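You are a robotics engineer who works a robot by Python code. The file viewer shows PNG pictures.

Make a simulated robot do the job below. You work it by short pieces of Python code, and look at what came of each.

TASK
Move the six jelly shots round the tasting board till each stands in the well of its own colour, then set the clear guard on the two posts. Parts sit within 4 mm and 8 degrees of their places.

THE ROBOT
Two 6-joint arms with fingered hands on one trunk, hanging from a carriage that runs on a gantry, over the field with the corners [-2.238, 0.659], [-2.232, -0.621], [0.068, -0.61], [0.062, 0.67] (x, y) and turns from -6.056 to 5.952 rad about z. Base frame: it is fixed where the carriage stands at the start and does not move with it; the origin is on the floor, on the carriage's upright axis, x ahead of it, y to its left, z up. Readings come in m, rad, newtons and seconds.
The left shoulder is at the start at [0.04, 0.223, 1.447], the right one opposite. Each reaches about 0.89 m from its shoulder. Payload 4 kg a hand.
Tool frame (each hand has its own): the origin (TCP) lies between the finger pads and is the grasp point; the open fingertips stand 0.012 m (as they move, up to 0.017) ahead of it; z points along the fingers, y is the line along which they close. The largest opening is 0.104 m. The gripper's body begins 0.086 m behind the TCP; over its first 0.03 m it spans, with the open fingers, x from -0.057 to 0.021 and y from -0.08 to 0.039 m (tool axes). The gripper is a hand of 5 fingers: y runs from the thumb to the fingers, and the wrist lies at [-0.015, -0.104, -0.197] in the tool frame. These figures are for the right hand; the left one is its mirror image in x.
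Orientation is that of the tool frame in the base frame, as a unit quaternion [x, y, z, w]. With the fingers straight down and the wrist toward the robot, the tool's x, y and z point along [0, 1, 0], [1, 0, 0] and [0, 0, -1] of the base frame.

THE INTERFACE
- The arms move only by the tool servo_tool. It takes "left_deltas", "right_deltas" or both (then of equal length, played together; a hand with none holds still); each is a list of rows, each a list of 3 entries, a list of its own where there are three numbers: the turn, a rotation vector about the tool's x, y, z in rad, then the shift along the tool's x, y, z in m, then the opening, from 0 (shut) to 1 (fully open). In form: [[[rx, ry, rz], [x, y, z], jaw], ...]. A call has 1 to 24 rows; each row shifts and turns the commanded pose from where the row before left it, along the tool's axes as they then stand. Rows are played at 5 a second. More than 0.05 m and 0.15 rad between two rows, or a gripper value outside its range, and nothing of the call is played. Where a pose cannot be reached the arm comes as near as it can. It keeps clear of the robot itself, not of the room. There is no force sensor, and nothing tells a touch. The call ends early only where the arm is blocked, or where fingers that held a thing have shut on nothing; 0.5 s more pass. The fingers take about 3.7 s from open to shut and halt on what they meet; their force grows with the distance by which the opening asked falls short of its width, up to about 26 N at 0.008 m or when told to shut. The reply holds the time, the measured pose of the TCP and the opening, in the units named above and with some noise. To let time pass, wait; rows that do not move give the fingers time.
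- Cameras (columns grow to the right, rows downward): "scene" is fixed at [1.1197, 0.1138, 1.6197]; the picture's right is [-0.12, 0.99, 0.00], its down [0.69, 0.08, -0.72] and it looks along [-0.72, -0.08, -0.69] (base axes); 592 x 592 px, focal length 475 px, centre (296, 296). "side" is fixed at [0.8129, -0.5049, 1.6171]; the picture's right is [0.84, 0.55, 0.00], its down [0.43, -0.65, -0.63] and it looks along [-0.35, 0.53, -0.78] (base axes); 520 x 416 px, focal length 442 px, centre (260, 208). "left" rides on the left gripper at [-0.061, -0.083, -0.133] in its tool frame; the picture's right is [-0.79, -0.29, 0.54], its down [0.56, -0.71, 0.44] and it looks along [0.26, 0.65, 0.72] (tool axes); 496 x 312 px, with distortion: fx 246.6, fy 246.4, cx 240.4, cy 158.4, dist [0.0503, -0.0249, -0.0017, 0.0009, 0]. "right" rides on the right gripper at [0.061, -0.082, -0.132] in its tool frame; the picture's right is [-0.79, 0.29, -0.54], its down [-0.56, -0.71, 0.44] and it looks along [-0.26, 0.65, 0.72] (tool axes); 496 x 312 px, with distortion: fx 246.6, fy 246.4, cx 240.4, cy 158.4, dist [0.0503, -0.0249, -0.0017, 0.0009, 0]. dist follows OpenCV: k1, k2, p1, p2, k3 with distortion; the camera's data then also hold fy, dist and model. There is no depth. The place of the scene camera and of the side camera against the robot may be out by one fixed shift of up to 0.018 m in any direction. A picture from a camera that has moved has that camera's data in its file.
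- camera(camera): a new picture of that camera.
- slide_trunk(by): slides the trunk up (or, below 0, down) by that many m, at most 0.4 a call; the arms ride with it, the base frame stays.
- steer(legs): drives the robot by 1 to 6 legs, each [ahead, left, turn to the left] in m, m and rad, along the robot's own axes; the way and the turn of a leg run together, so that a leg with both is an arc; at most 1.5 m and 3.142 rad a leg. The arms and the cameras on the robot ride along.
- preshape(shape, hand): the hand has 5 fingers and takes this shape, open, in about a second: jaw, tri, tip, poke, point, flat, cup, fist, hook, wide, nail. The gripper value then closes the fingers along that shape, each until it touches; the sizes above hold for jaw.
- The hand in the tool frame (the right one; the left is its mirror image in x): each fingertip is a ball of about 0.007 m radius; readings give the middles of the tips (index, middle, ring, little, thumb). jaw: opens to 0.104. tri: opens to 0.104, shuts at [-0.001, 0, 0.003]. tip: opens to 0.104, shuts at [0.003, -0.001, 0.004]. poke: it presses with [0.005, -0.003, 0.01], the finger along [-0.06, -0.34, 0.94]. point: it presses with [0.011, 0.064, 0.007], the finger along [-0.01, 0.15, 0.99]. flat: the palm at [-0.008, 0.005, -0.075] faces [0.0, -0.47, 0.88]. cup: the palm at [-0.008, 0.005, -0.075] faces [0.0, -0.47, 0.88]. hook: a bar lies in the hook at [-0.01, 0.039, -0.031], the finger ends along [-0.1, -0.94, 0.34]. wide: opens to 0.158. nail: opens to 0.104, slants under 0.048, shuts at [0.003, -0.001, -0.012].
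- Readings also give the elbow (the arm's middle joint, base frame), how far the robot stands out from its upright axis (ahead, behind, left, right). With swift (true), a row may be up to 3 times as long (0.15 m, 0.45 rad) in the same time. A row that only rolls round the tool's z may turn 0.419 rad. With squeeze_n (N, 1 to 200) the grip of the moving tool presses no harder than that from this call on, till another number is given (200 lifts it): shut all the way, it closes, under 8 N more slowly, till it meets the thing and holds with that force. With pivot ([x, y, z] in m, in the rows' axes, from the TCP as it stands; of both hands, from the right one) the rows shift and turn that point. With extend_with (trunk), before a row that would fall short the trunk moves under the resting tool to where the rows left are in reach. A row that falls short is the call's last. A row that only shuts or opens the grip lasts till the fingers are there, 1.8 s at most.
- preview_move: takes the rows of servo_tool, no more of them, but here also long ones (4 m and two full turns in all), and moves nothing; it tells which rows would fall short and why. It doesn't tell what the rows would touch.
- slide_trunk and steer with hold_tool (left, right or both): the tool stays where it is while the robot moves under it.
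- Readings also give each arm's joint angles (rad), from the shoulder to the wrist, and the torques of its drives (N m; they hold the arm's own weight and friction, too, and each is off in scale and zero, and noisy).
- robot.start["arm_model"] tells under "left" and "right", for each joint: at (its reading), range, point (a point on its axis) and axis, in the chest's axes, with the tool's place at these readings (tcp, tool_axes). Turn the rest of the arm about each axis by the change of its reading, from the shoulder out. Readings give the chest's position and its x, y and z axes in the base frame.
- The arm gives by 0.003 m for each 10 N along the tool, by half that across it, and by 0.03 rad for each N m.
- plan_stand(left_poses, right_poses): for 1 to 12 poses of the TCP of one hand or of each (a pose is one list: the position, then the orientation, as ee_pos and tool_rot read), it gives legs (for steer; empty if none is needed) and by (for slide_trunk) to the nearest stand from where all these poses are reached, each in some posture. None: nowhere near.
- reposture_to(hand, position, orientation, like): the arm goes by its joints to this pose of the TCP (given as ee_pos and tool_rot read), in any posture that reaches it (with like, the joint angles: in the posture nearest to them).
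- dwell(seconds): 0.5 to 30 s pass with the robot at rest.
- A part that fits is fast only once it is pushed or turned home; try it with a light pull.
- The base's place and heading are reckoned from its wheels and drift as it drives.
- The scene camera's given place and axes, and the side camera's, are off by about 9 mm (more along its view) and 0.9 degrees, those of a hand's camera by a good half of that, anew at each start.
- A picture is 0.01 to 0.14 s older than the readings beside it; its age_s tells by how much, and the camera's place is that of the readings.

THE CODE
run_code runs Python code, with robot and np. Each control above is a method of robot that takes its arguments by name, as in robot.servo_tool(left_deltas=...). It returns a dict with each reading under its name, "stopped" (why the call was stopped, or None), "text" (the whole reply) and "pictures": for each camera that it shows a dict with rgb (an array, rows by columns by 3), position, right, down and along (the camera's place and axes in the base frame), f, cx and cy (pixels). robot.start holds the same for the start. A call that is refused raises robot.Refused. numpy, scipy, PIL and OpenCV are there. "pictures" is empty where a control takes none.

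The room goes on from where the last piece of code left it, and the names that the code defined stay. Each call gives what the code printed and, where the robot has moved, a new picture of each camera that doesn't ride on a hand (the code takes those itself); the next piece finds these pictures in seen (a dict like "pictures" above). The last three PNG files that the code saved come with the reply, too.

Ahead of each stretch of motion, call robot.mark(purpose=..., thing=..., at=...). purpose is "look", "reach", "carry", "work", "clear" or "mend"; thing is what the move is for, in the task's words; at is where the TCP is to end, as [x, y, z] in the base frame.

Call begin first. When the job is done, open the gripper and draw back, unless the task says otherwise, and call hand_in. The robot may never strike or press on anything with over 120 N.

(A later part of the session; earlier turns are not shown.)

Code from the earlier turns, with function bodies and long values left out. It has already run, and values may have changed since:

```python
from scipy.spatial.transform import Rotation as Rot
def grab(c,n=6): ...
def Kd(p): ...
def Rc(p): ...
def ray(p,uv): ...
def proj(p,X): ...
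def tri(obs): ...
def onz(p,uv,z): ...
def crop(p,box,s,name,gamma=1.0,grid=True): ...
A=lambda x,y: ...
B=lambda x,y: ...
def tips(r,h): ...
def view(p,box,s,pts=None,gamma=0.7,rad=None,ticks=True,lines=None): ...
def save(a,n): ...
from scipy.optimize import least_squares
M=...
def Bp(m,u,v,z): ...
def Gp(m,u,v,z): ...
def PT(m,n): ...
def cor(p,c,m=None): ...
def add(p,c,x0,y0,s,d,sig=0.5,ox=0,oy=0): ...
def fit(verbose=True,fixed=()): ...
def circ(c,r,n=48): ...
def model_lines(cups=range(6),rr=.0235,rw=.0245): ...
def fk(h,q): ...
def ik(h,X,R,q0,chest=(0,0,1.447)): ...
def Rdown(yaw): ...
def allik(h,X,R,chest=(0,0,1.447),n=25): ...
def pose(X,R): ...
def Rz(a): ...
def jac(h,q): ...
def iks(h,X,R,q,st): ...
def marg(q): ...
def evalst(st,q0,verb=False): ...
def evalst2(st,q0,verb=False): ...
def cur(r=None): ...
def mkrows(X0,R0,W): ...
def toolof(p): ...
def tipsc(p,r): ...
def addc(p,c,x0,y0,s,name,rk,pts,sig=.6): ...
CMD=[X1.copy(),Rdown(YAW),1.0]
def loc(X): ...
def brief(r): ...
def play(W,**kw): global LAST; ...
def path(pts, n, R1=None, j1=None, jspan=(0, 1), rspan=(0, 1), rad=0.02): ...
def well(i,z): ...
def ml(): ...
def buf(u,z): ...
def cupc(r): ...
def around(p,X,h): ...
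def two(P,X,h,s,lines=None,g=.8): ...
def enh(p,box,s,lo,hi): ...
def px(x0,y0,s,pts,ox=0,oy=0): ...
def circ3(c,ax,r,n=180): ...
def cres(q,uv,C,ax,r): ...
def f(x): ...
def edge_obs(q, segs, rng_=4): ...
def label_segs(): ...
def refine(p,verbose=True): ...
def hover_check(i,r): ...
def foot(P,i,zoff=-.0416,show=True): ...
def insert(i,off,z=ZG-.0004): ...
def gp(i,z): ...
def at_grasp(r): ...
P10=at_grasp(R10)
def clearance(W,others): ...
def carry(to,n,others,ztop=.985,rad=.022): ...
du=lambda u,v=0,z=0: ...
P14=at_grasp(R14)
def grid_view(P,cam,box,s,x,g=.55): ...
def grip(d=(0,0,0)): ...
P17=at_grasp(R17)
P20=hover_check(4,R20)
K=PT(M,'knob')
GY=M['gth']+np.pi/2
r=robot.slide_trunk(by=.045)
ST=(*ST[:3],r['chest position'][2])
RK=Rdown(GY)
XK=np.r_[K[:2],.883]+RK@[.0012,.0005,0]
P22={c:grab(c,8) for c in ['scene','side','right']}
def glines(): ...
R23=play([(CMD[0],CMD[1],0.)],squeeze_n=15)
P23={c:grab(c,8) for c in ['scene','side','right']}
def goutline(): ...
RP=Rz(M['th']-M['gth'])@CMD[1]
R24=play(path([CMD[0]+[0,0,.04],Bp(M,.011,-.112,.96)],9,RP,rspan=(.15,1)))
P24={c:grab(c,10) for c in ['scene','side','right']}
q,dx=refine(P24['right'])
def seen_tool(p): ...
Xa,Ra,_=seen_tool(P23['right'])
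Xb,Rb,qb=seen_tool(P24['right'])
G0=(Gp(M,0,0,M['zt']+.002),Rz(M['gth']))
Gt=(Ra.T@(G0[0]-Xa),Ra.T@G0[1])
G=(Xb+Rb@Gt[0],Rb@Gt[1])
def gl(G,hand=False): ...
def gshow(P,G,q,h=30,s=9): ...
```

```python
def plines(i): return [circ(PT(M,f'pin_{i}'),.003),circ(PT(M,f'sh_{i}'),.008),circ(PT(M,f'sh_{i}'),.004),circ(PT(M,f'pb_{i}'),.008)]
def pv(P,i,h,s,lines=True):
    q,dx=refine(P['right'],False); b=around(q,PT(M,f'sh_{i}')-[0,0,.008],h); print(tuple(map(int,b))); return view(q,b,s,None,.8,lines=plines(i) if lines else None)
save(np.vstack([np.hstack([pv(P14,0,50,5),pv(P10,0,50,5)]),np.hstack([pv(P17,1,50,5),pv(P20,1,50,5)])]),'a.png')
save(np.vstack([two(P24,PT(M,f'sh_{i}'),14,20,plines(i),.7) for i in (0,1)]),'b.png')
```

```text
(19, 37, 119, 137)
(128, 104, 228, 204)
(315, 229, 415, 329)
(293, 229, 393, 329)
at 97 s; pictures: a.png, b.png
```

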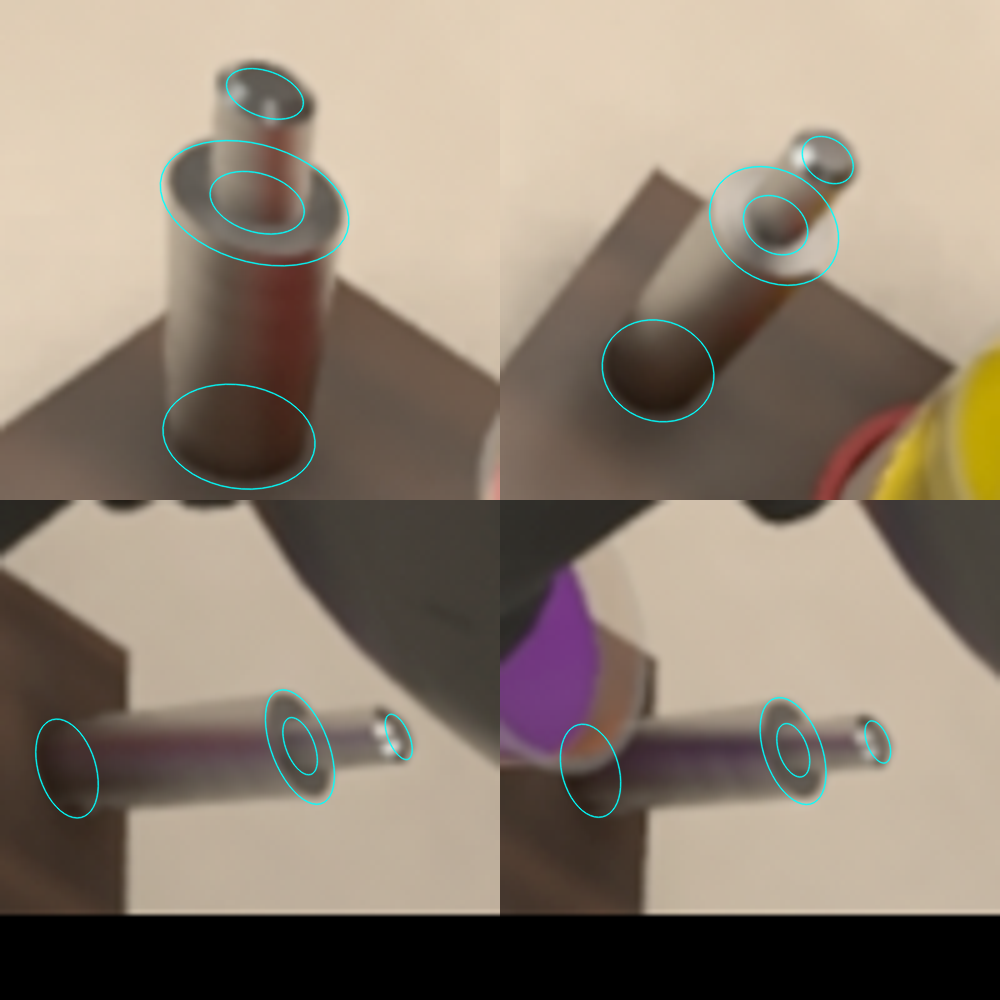

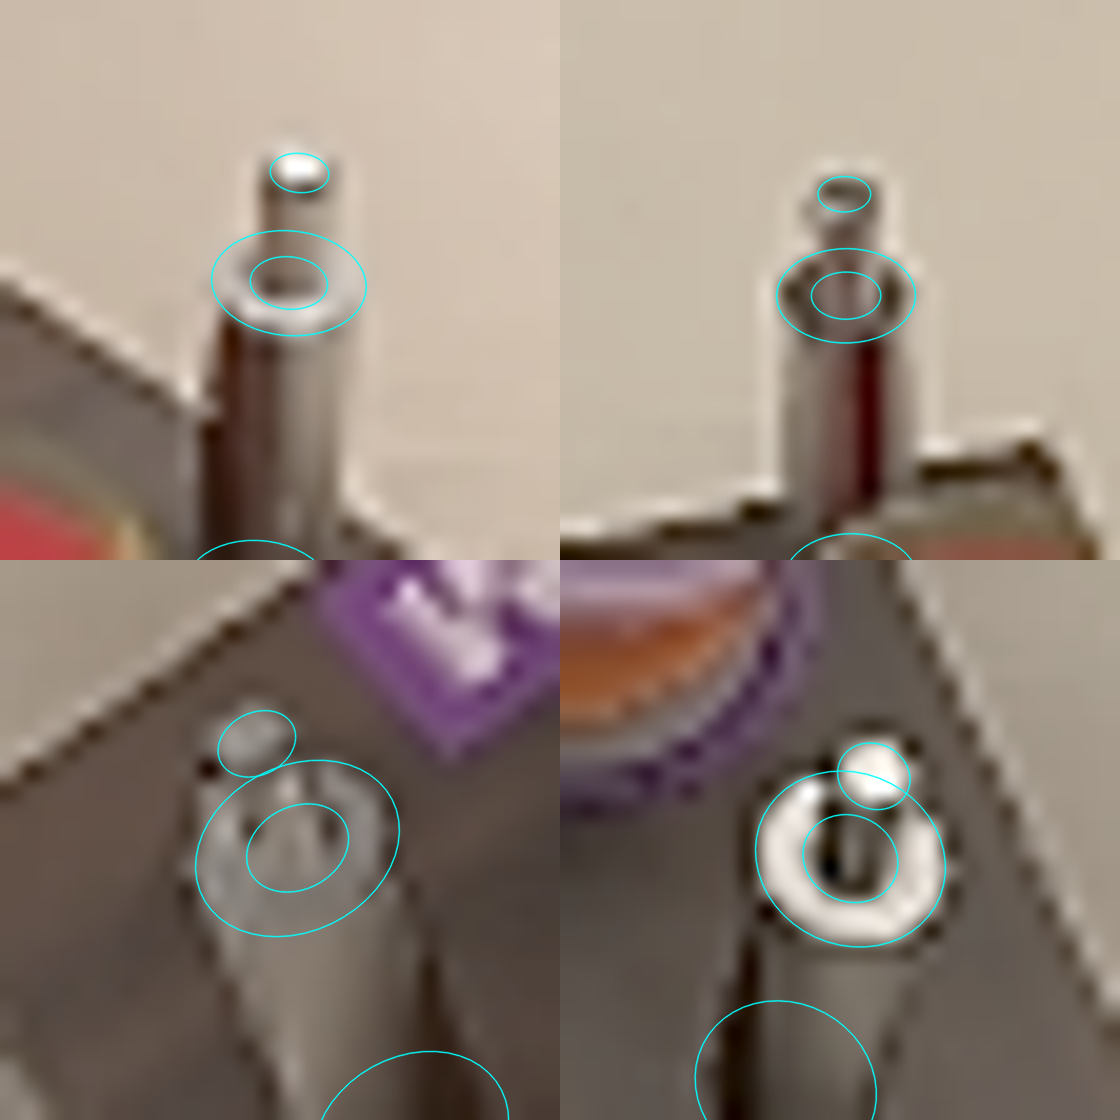

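```python
GD=np.array([M['gL'],M['gw'],.004])
def gfit(P,G,dims=False,w=dict(scene=1,side=1,right=.7),prior=(.003,.01),rgs=(2.5,1.75,1.75)):
    global GD
    Q={'scene':cor(P['scene'],'scene'),'side':cor(P['side'],'side'),'right':seen_tool(P['right'])[2]}
    samp=[(u,s,(1,0,0),(0,s,0)) for u in np.linspace(-.98,.98,90) for s in (-1,1)]+[(s,v,(0,1,0),(s,0,0)) for v in np.linspace(-.8,.8,14) for s in (-1,1)]
    x=np.r_[np.zeros(6),GD]
    pose_=lambda x:(G[0]+G[1]@x[:3],G[1]@Rot.from_rotvec(x[3:6]).as_matrix())
    for rg in rgs:
        C,R=pose_(x); E={}
        for k,q in Q.items():
            E[k]=[]
            for a,b,T,N in samp:
                mid=C+R@(np.array([a,b,0])*x[6:]); sg=-.5 if np.dot(R@N,q['position']-mid)>0 else .5; l=np.array([a,b,sg])
                e=edge_obs(q,[(C+R@(l*x[6:]),R@T)],rg)
                if e: E[k].append((l,e[0][1],e[0][2]))
            E[k]=[np.array(z) for z in zip(*E[k])]
        def f(y,split=False):
            C,R=pose_(y); o=[w[k]*((proj(Q[k],C+(E[k][0]*y[6:])@R.T)-E[k][2])*E[k][1]).sum(1) for k in Q]
            return o if split else np.concatenate(o+[y[:3]/prior[0],y[3:6]/prior[1],(y[6:]-GD)/(.002 if dims else 1e-6)])
        s=least_squares(f,x,loss='cauchy',f_scale=.3,x_scale=.001); x=s.x
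    if dims: GD=x[6:].copy()
    C,R=pose_(x)
    print('fit d',x[:3]*1000,x[3:6],'dims',x[6:],[(len(o),float(np.median(np.abs(o)).round(2))) for o in f(x,True)])
    for s_ in (-1,1): print('  hole',s_,'rel. pin (u,v) mm, underside z',(loc(C+R@[s_*M['a'],0,-x[8]/2])-[s_*M['a'],0,0])*1000)
    return C,R
_=gfit(P22,G0,True); _=gfit(P23,G0,True); G24=gfit(P24,G,True); _=gfit(P24,G,False,dict(scene=1,side=1,right=0))
print(Rot.from_matrix(Rz(-M['th'])@G24[1]).as_rotvec())
gshow(P24,G24,qb)
```

```text
fit d [-0.1308  0.3856 -0.8261] [-0.035   0.0014 -0.0023] dims [0.2414 0.0257 0.0029] [(186, 0.09), (160, 0.24), (80, 0.08)]
  hole -1 rel. pin (u,v) mm, underside z [  17.7412 -152.4487  860.5655]
  hole 1 rel. pin (u,v) mm, underside z [  16.051  -113.3147  859.9477]
fit d [ 0.1857 -0.1285 -0.8266] [-0.0349  0.0012 -0.0027] dims [0.2415 0.0258 0.0025] [(187, 0.09), (158, 0.23), (83, 0.06)]
  hole -1 rel. pin (u,v) mm, underside z [  18.0952 -152.8501  860.6999]
  hole 1 rel. pin (u,v) mm, underside z [  16.4183 -113.8687  860.1699]
fit d [ 0.6607 -0.8092 -1.0302] [ 0.021   0.0024 -0.0006] dims [0.2407 0.0253 0.0059] [(156, 0.11), (146, 0.23), (67, 0.15)]
  hole -1 rel. pin (u,v) mm, underside z [  11.8962 -115.2172  935.2827]
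  hole 1 rel. pin (u,v) mm, underside z [  11.8748 -110.8241  934.8351]
fit d [ 0.3701 -1.1308 -1.5445] [0.0204 0.0021 0.0003] dims [0.2407 0.0253 0.0059] [(156, 0.1), (148, 0.18), (83, 0.0)]
  hole -1 rel. pin (u,v) mm, underside z [  11.6127 -115.7453  934.6899]
  hole 1 rel. pin (u,v) mm, underside z [  11.5873 -110.9497  934.399 ]
[0.0199 0.0011 0.0097]
[[(272, 227), (169, 123)], [(83, 348), (236, 310)]]
at 97 s; pictures: a.png, b.png, c.png
```

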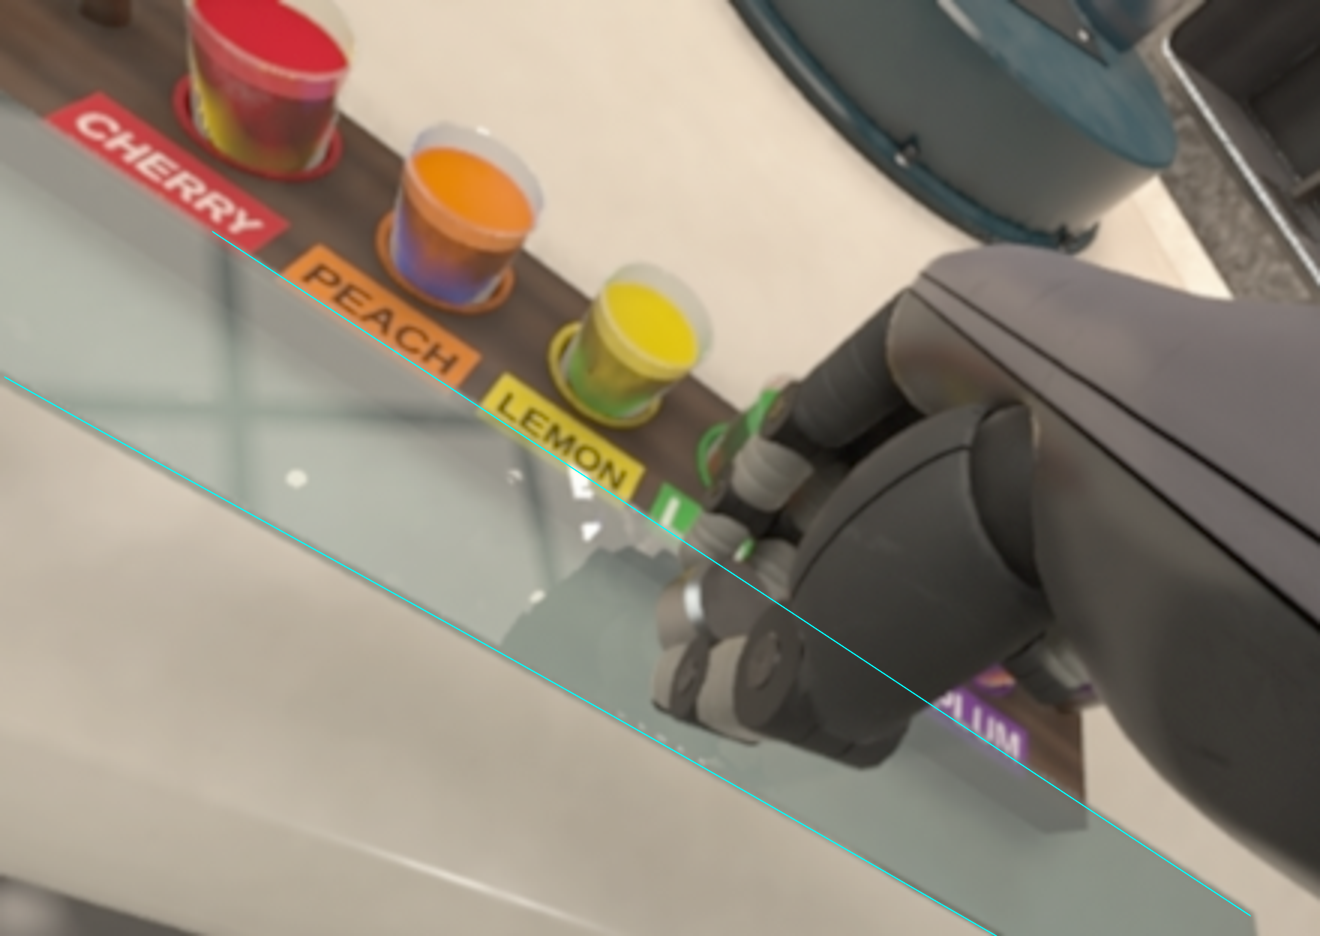

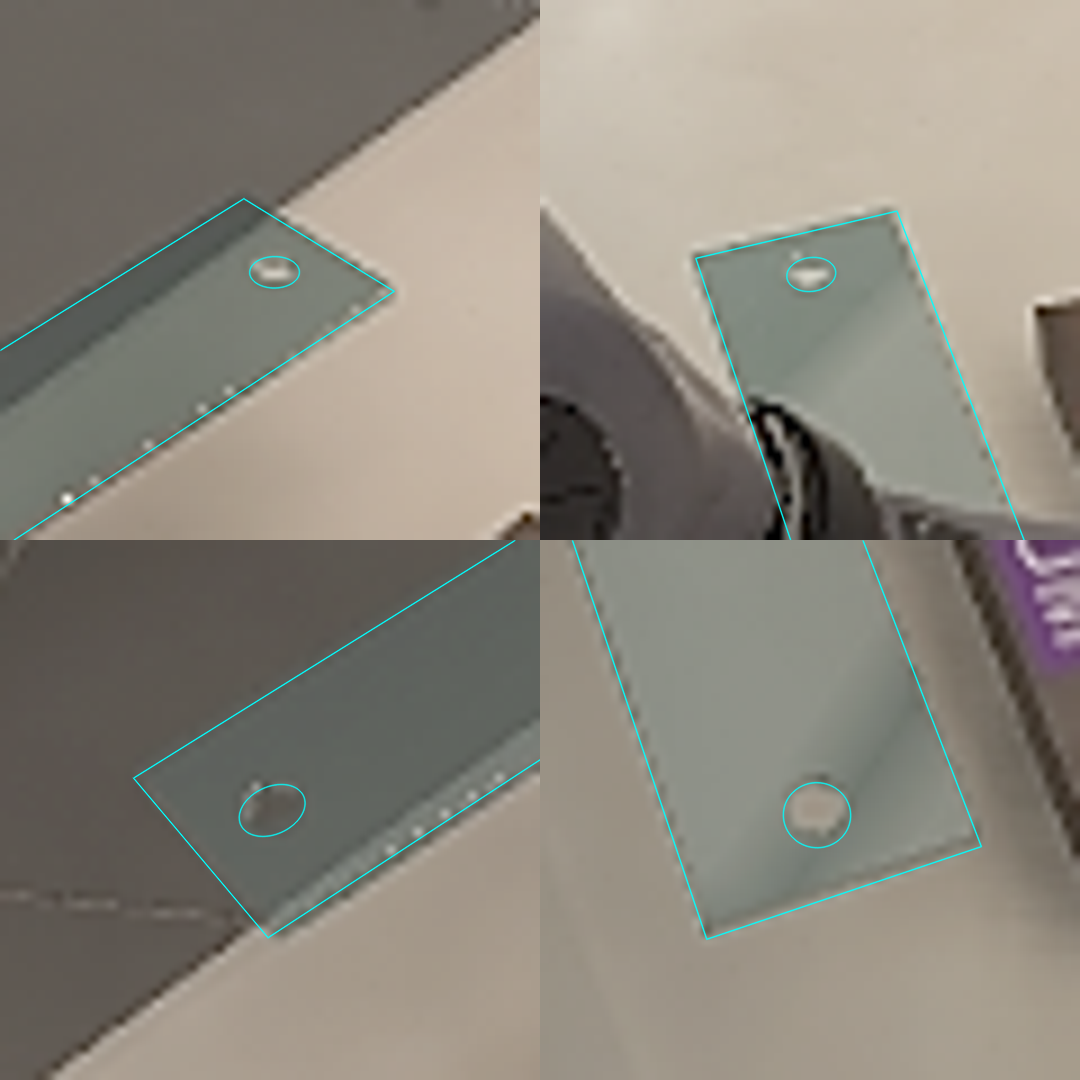

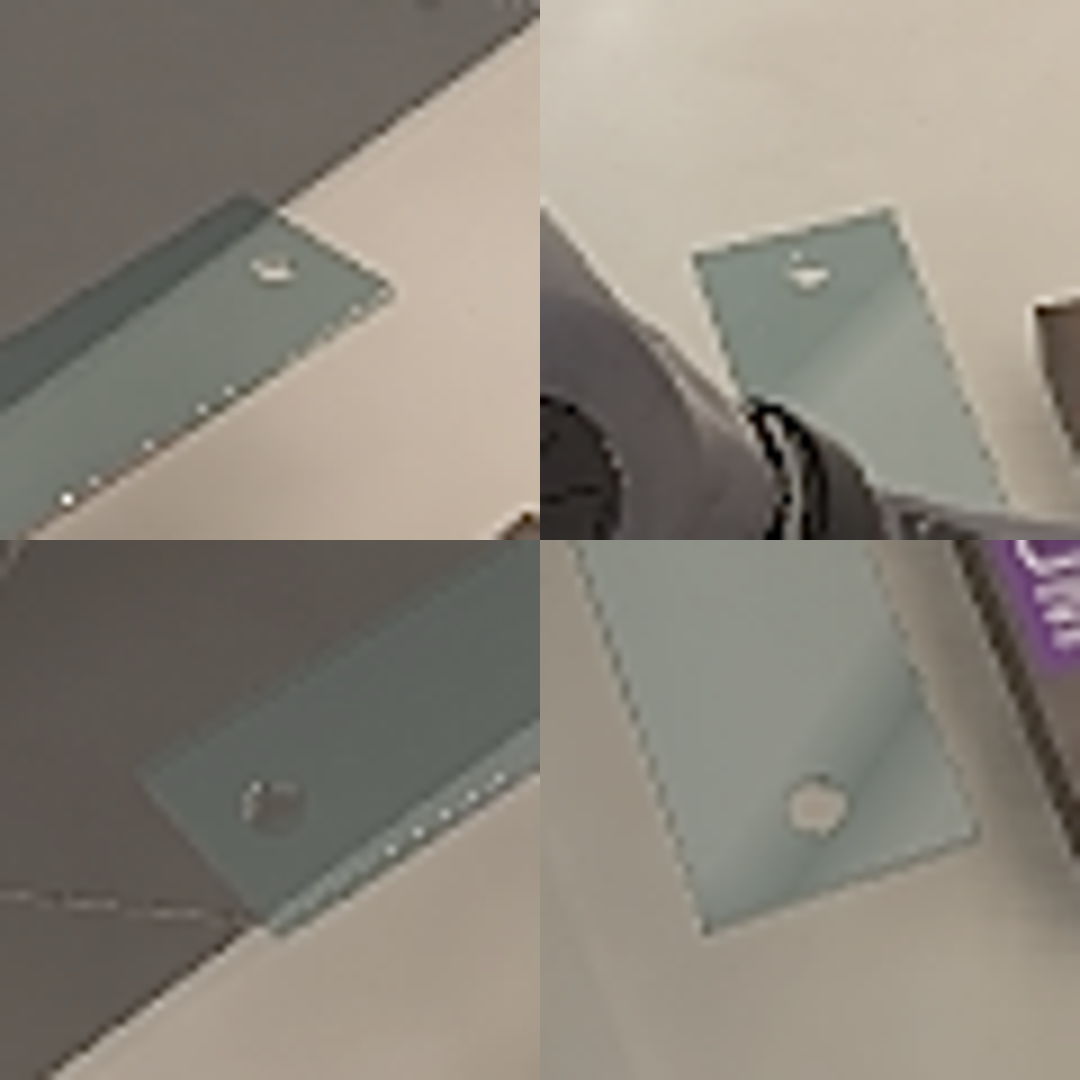

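```python
GD=np.array([.241,.0255,.0045])
XH=Bp(M,-.0015,.001,.974)
R25=play(path([Bp(M,.006,-.075,.988),np.r_[XH[:2],.988],XH],11,Rz(-.005)@CMD[1],rspan=(0,.5),rad=.015))
def gmeasure(Pprev,Gprev):
    P={c:grab(c,10) for c in ['scene','side','right']}
    Xa,Ra,_=seen_tool(Pprev['right']); Xb,Rb,qb=seen_tool(P['right']); print('seen TCP',loc(Xb))
    G=(Xb+Rb@Ra.T@(Gprev[0]-Xa),Rb@Ra.T@Gprev[1])
    G=gfit(P,G); _=gfit(P,G,False,dict(scene=1,side=1,right=0)); gshow(P,G,qb,22,12); return P,G
G24=(G24[0],G24[1]@Rot.from_rotvec([-.015,0,0]).as_matrix())
P25,G25=gmeasure(P24,G24)
```

```text
t 99.5 stopped None board uvz [-0.0026  0.0018  0.9722] err mm [-1.1361  0.769  -1.8   ] rot [-0.0032 -0.0031 -0.0008] gap 0.014 chest [-0.0255, -0.0177, 1.4919]
   tips [[0.0064, 0.0123, 0.0039], [-0.0097, 0.0111, 0.004], [0.0002, -0.0209, 0.0031]] q [-0.243, 0.532, 0.0, 1.852, 0.51, -0.925, 0.003] tq [6.2, 8.16, 0.78, 5.32, -0.65, 0.81, 0.07]
seen TCP [-0.0029  0.0016  0.9726]
fit d [-0.343  -0.6257  0.4015] [-0.008   0.0191  0.0042] dims [0.241  0.0255 0.0045] [(178, 0.17), (132, 0.28), (105, 0.08)]
  hole -1 rel. pin (u,v) mm, underside z [ -0.9327  -1.5088 954.2806]
  hole 1 rel. pin (u,v) mm, underside z [ -1.0227   0.2746 945.4192]
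fit d [0.0316 0.3245 0.357 ] [-0.0097  0.0003 -0.0005] dims [0.241  0.0255 0.0045] [(179, 0.12), (132, 0.29), (80, 0.0)]
  hole -1 rel. pin (u,v) mm, underside z [ -0.8953  -1.09   954.6929]
  hole 1 rel. pin (u,v) mm, underside z [ -0.9867   0.4646 945.7171]
[[(324, 251), (224, 111)], [(131, 389), (305, 289)]]
at 100 s; pictures: scene, side, a.png, b.png, c.png
```

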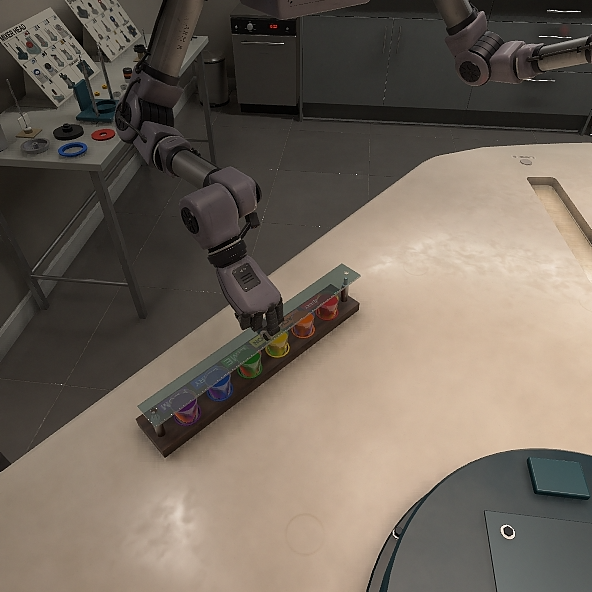

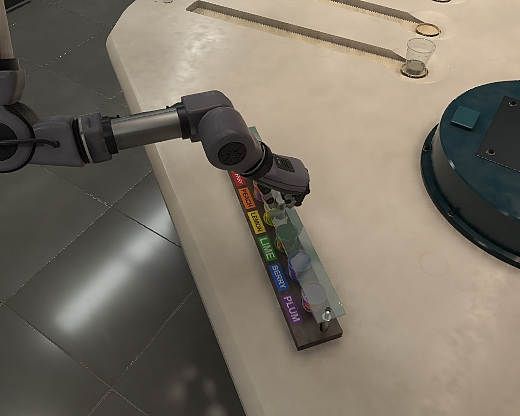

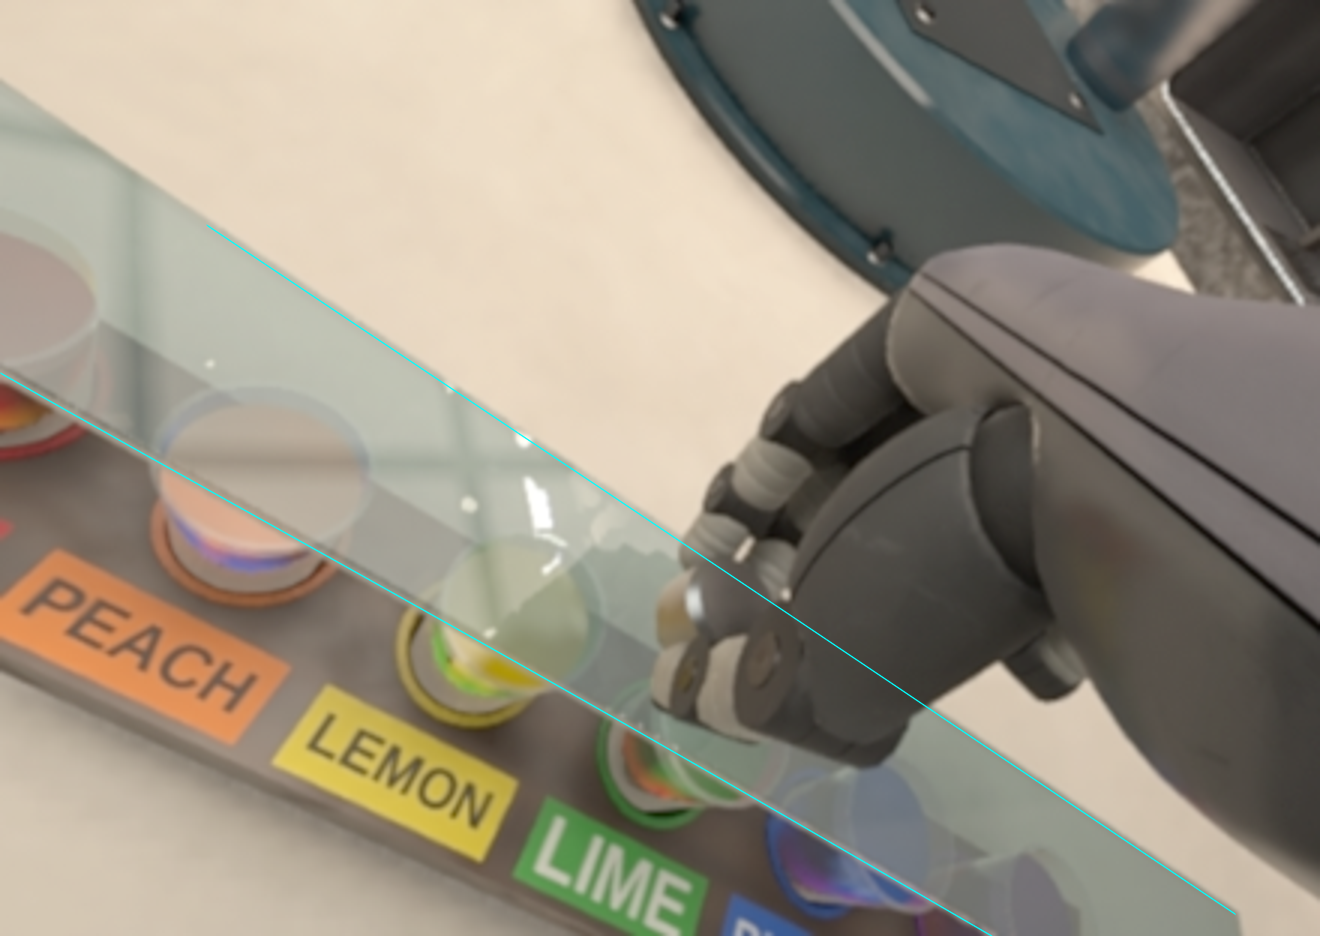

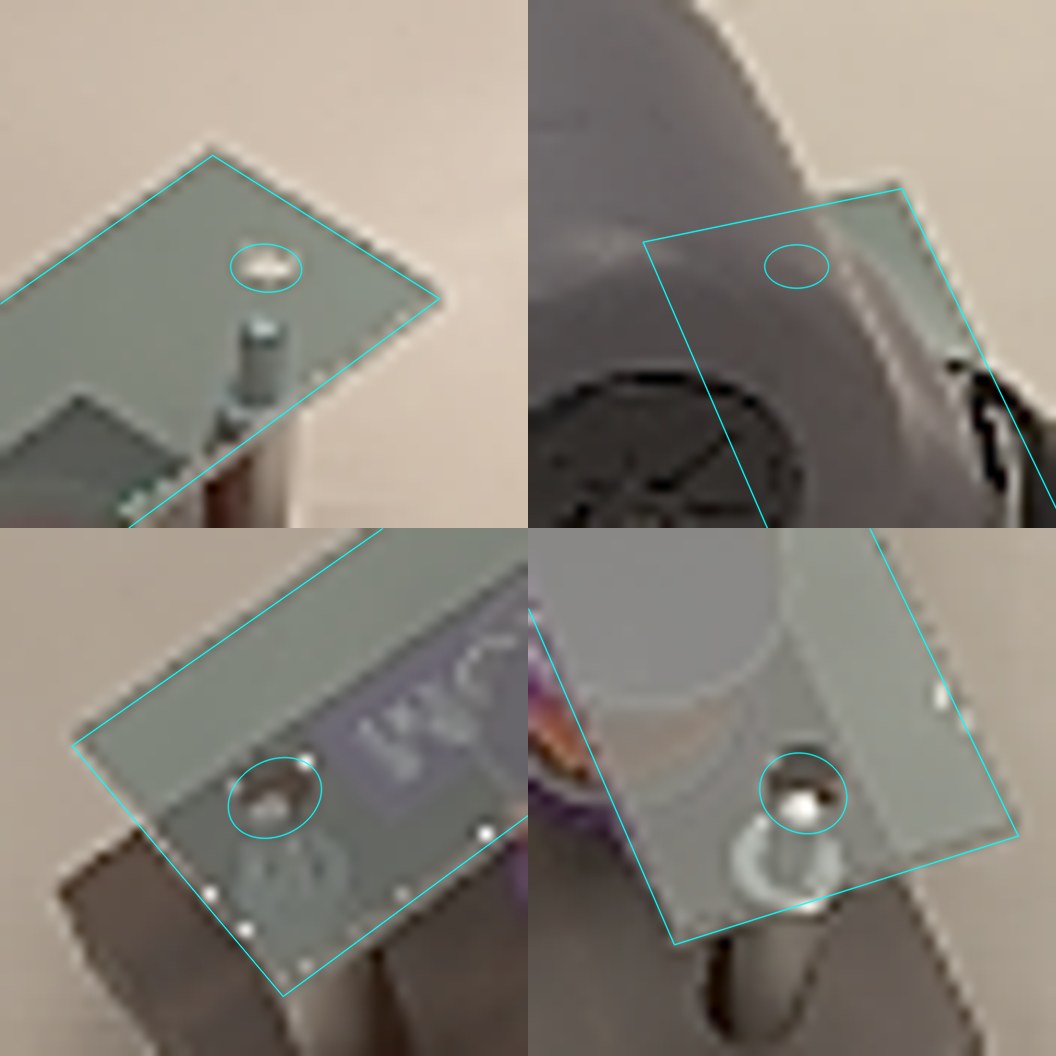

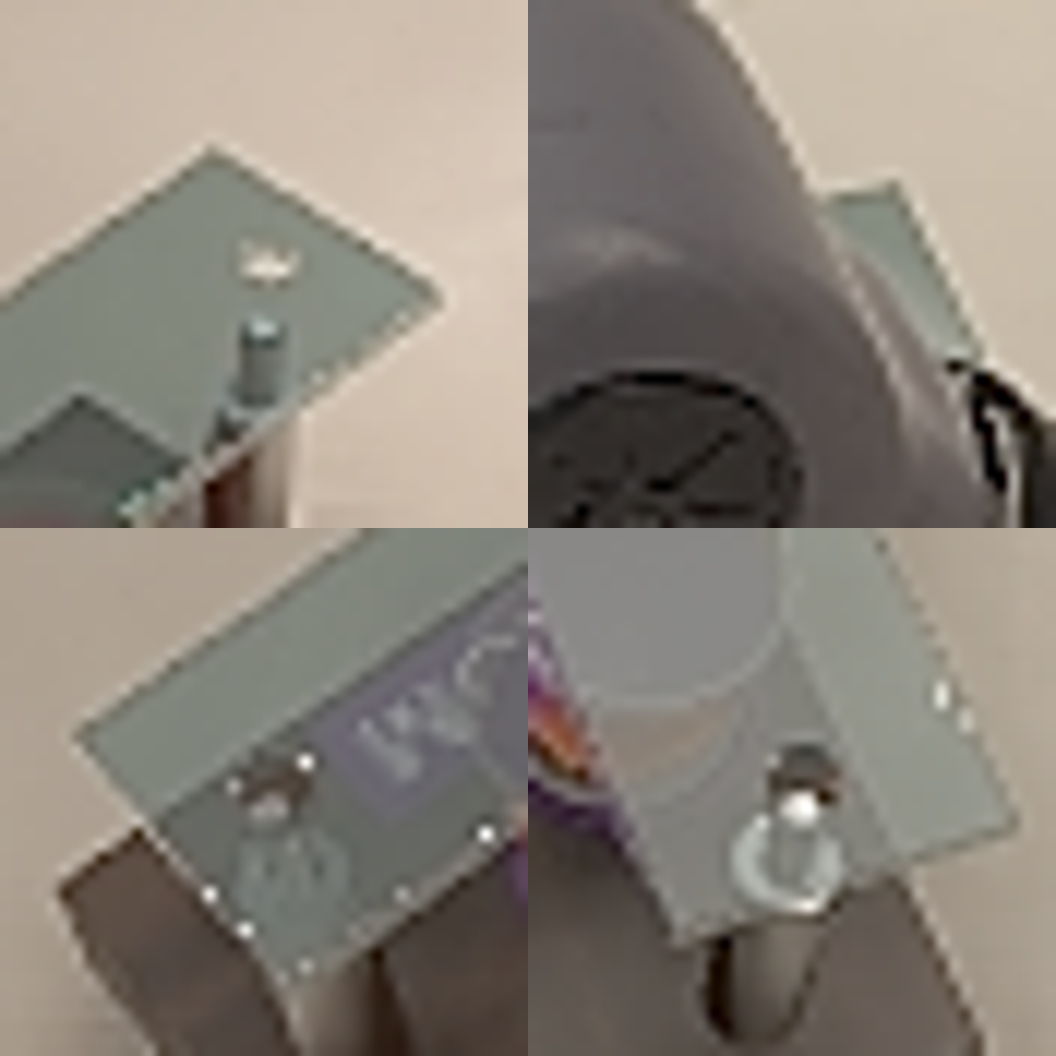

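```python
def gmove(G,d,rot,fs):
    # shift d and turn rot (board axes) about the guard's middle; the trim comes first, the descent follows fs
    Rw=Rot.from_rotvec(du(*rot)).as_matrix(); piv=CMD[0]+du(.002,-.002,-.021)
    X=piv+Rw@(CMD[0]-piv)+du(d[0],d[1],0)
    return play([(X+[0,0,d[2]*f],Rw@CMD[1],0.) for f in fs])
R26=gmove(G25,(.001,.0004,-.0065),(0,-.010,-.0035),(.15,.55,1))
P26,G26=gmeasure(P25,G25)
```

```text
t 100.4 stopped None board uvz [-0.0014  0.0015  0.9646] err mm [-0.6821  0.0884 -2.879 ] rot [ 0.0049 -0.0002  0.0046] gap 0.014 chest [-0.0254, -0.0177, 1.4919]
   tips [[0.0064, 0.0123, 0.0039], [-0.0097, 0.0111, 0.004], [0.0002, -0.0209, 0.0031]] q [-0.236, 0.513, 0.0, 1.831, 0.492, -0.922, -0.003] tq [5.72, 7.9, 0.69, 5.41, -0.73, 0.75, 0.02]
seen TCP [-0.0019  0.0012  0.966 ]
fit d [-0.0094  0.1301 -0.0705] [-0.0005 -0.0122  0.0039] dims [0.241  0.0255 0.0045] [(174, 0.18), (123, 0.29), (97, 0.07)]
  hole -1 rel. pin (u,v) mm, underside z [  0.0647  -0.9234 943.5334]
  hole 1 rel. pin (u,v) mm, underside z [  0.064   -1.2206 942.8107]
fit d [0.0275 0.2832 0.285 ] [-0.0107 -0.0013  0.0005] dims [0.241  0.0255 0.0045] [(176, 0.14), (124, 0.29), (87, 0.0)]
  hole -1 rel. pin (u,v) mm, underside z [  0.0955  -0.7779 943.5157]
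  hole 1 rel. pin (u,v) mm, underside z [  0.0955  -0.8424 943.3938]
[[(323, 255), (224, 115)], [(131, 390), (305, 290)]]
at 100 s; pictures: scene, side, a.png, b.png, c.png
```

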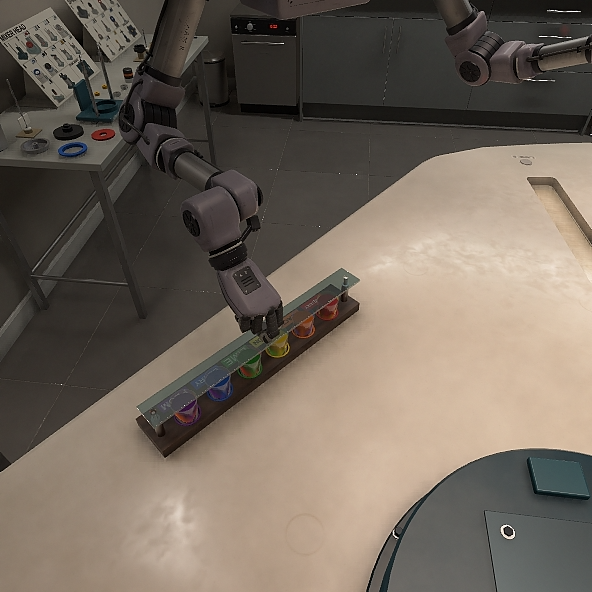

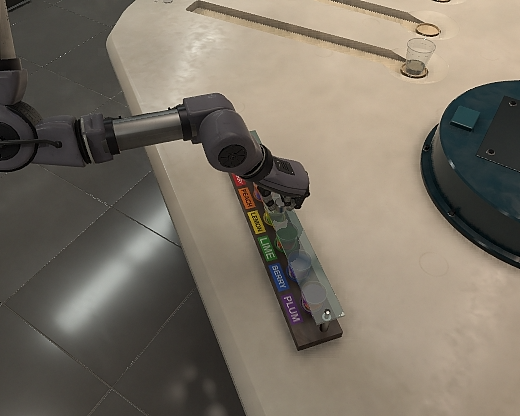

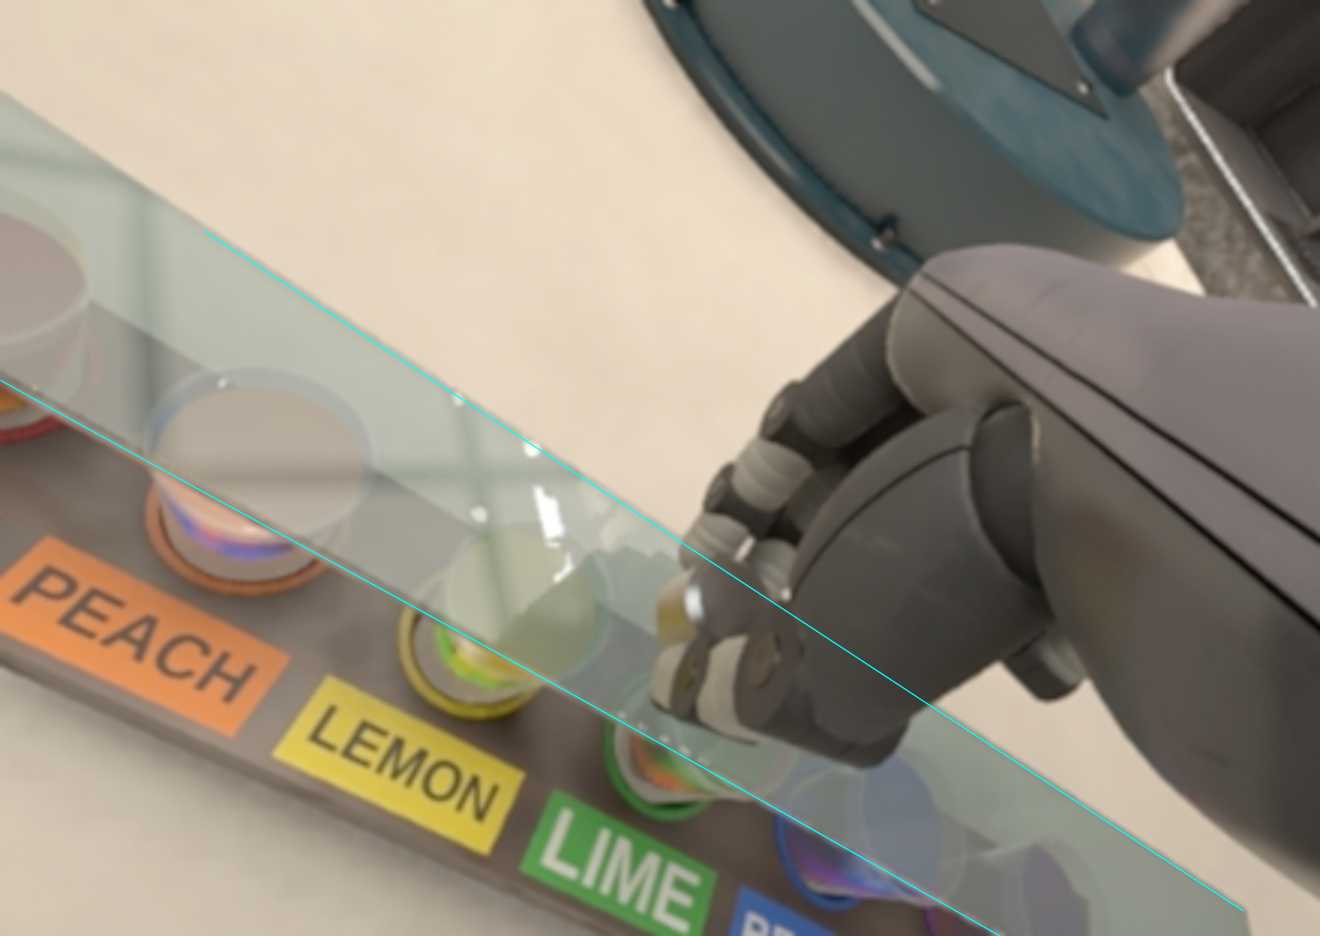

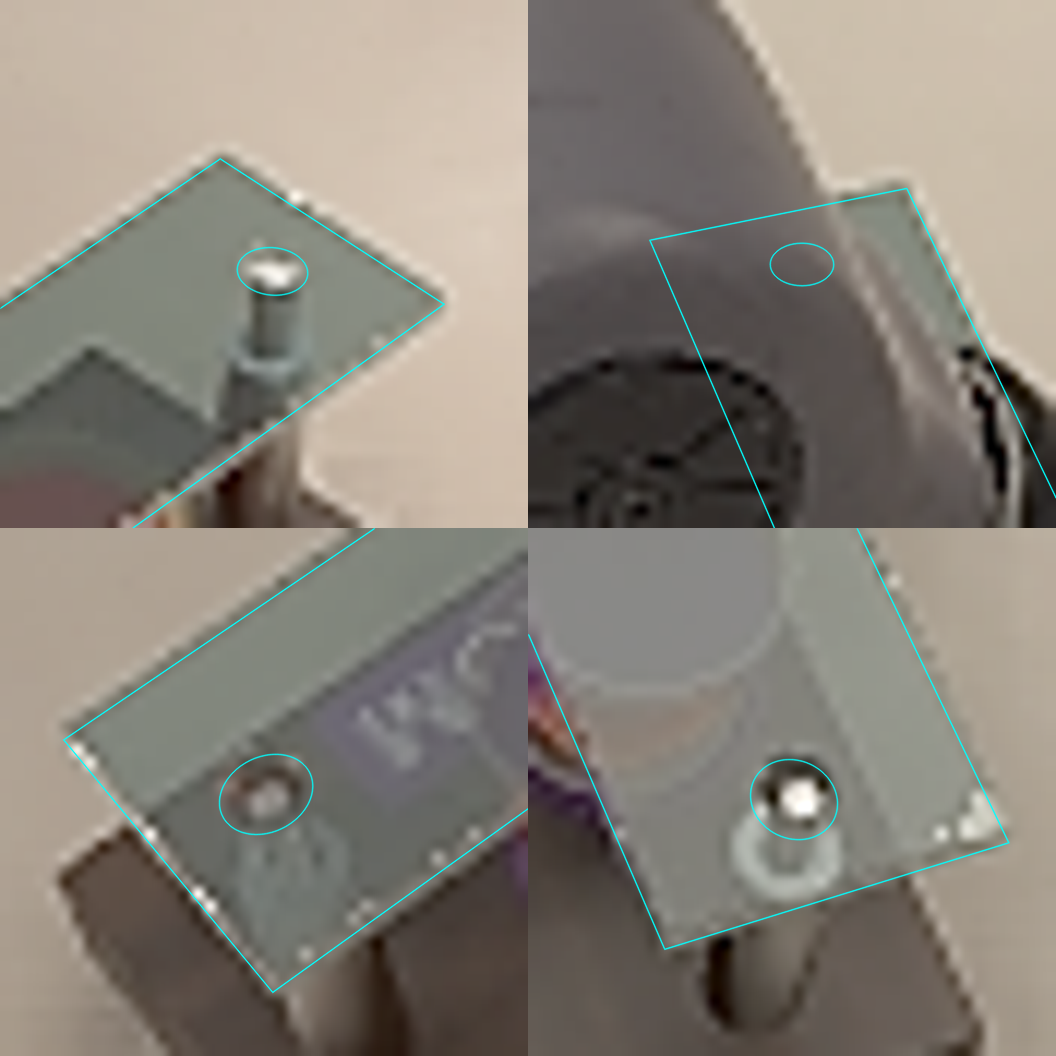

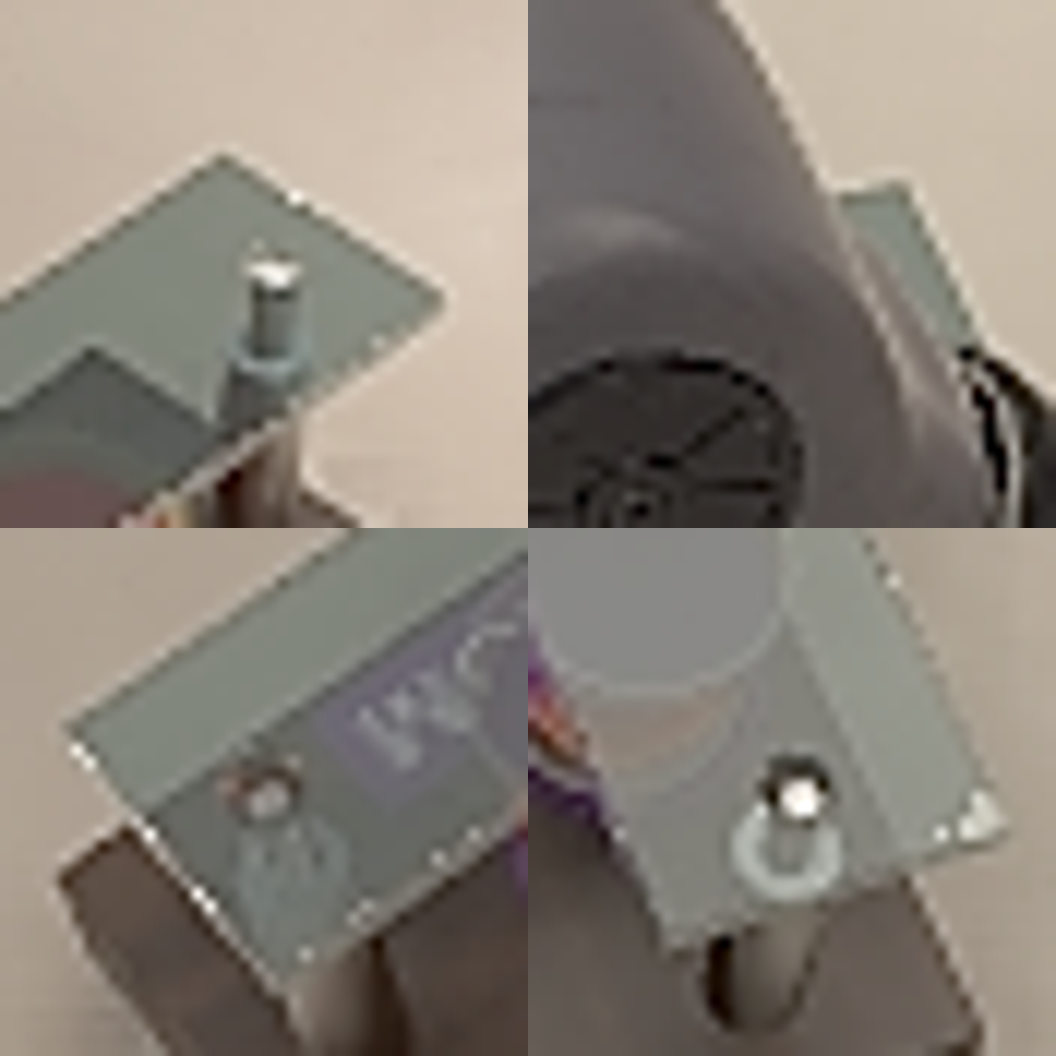

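```python
R27=gmove(G26,(0,.0012,-.004),(0,0,0.0005),(0,.4,1))
P27,G27=gmeasure(P26,G26)
```

```text
t 101.4 stopped None board uvz [-0.0024  0.0017  0.9625] err mm [-1.6509 -0.8668 -0.979 ] rot [ 0.0049 -0.0002  0.0051] gap 0.0139 chest [-0.0255, -0.0176, 1.4919]
   tips [[0.0064, 0.0123, 0.0039], [-0.0097, 0.0111, 0.004], [0.0002, -0.0209, 0.0031]] q [-0.229, 0.504, 0.0, 1.815, 0.49, -0.916, -0.016] tq [6.64, 8.5, 0.44, 5.69, -0.59, 0.8, 0.12]
seen TCP [-0.0018  0.0021  0.9617]
fit d [ 0.1186  0.0414 -0.1588] [-0.0001  0.0039 -0.0024] dims [0.241  0.0255 0.0045] [(179, 0.18), (127, 0.25), (93, 0.1)]
  hole -1 rel. pin (u,v) mm, underside z [  0.2821   0.6439 940.3288]
  hole 1 rel. pin (u,v) mm, underside z [  0.268   -0.8246 937.0692]
fit d [0.1687 0.4289 0.5142] [-0.0094  0.0005 -0.0007] dims [0.241  0.0255 0.0045] [(179, 0.14), (131, 0.27), (64, 0.0)]
  hole -1 rel. pin (u,v) mm, underside z [  0.4561   1.2193 940.9565]
  hole 1 rel. pin (u,v) mm, underside z [  0.439   -0.5757 937.4598]
[[(324, 257), (225, 116)], [(131, 392), (305, 292)]]
at 101 s; pictures: scene, side, a.png, b.png, c.png
```

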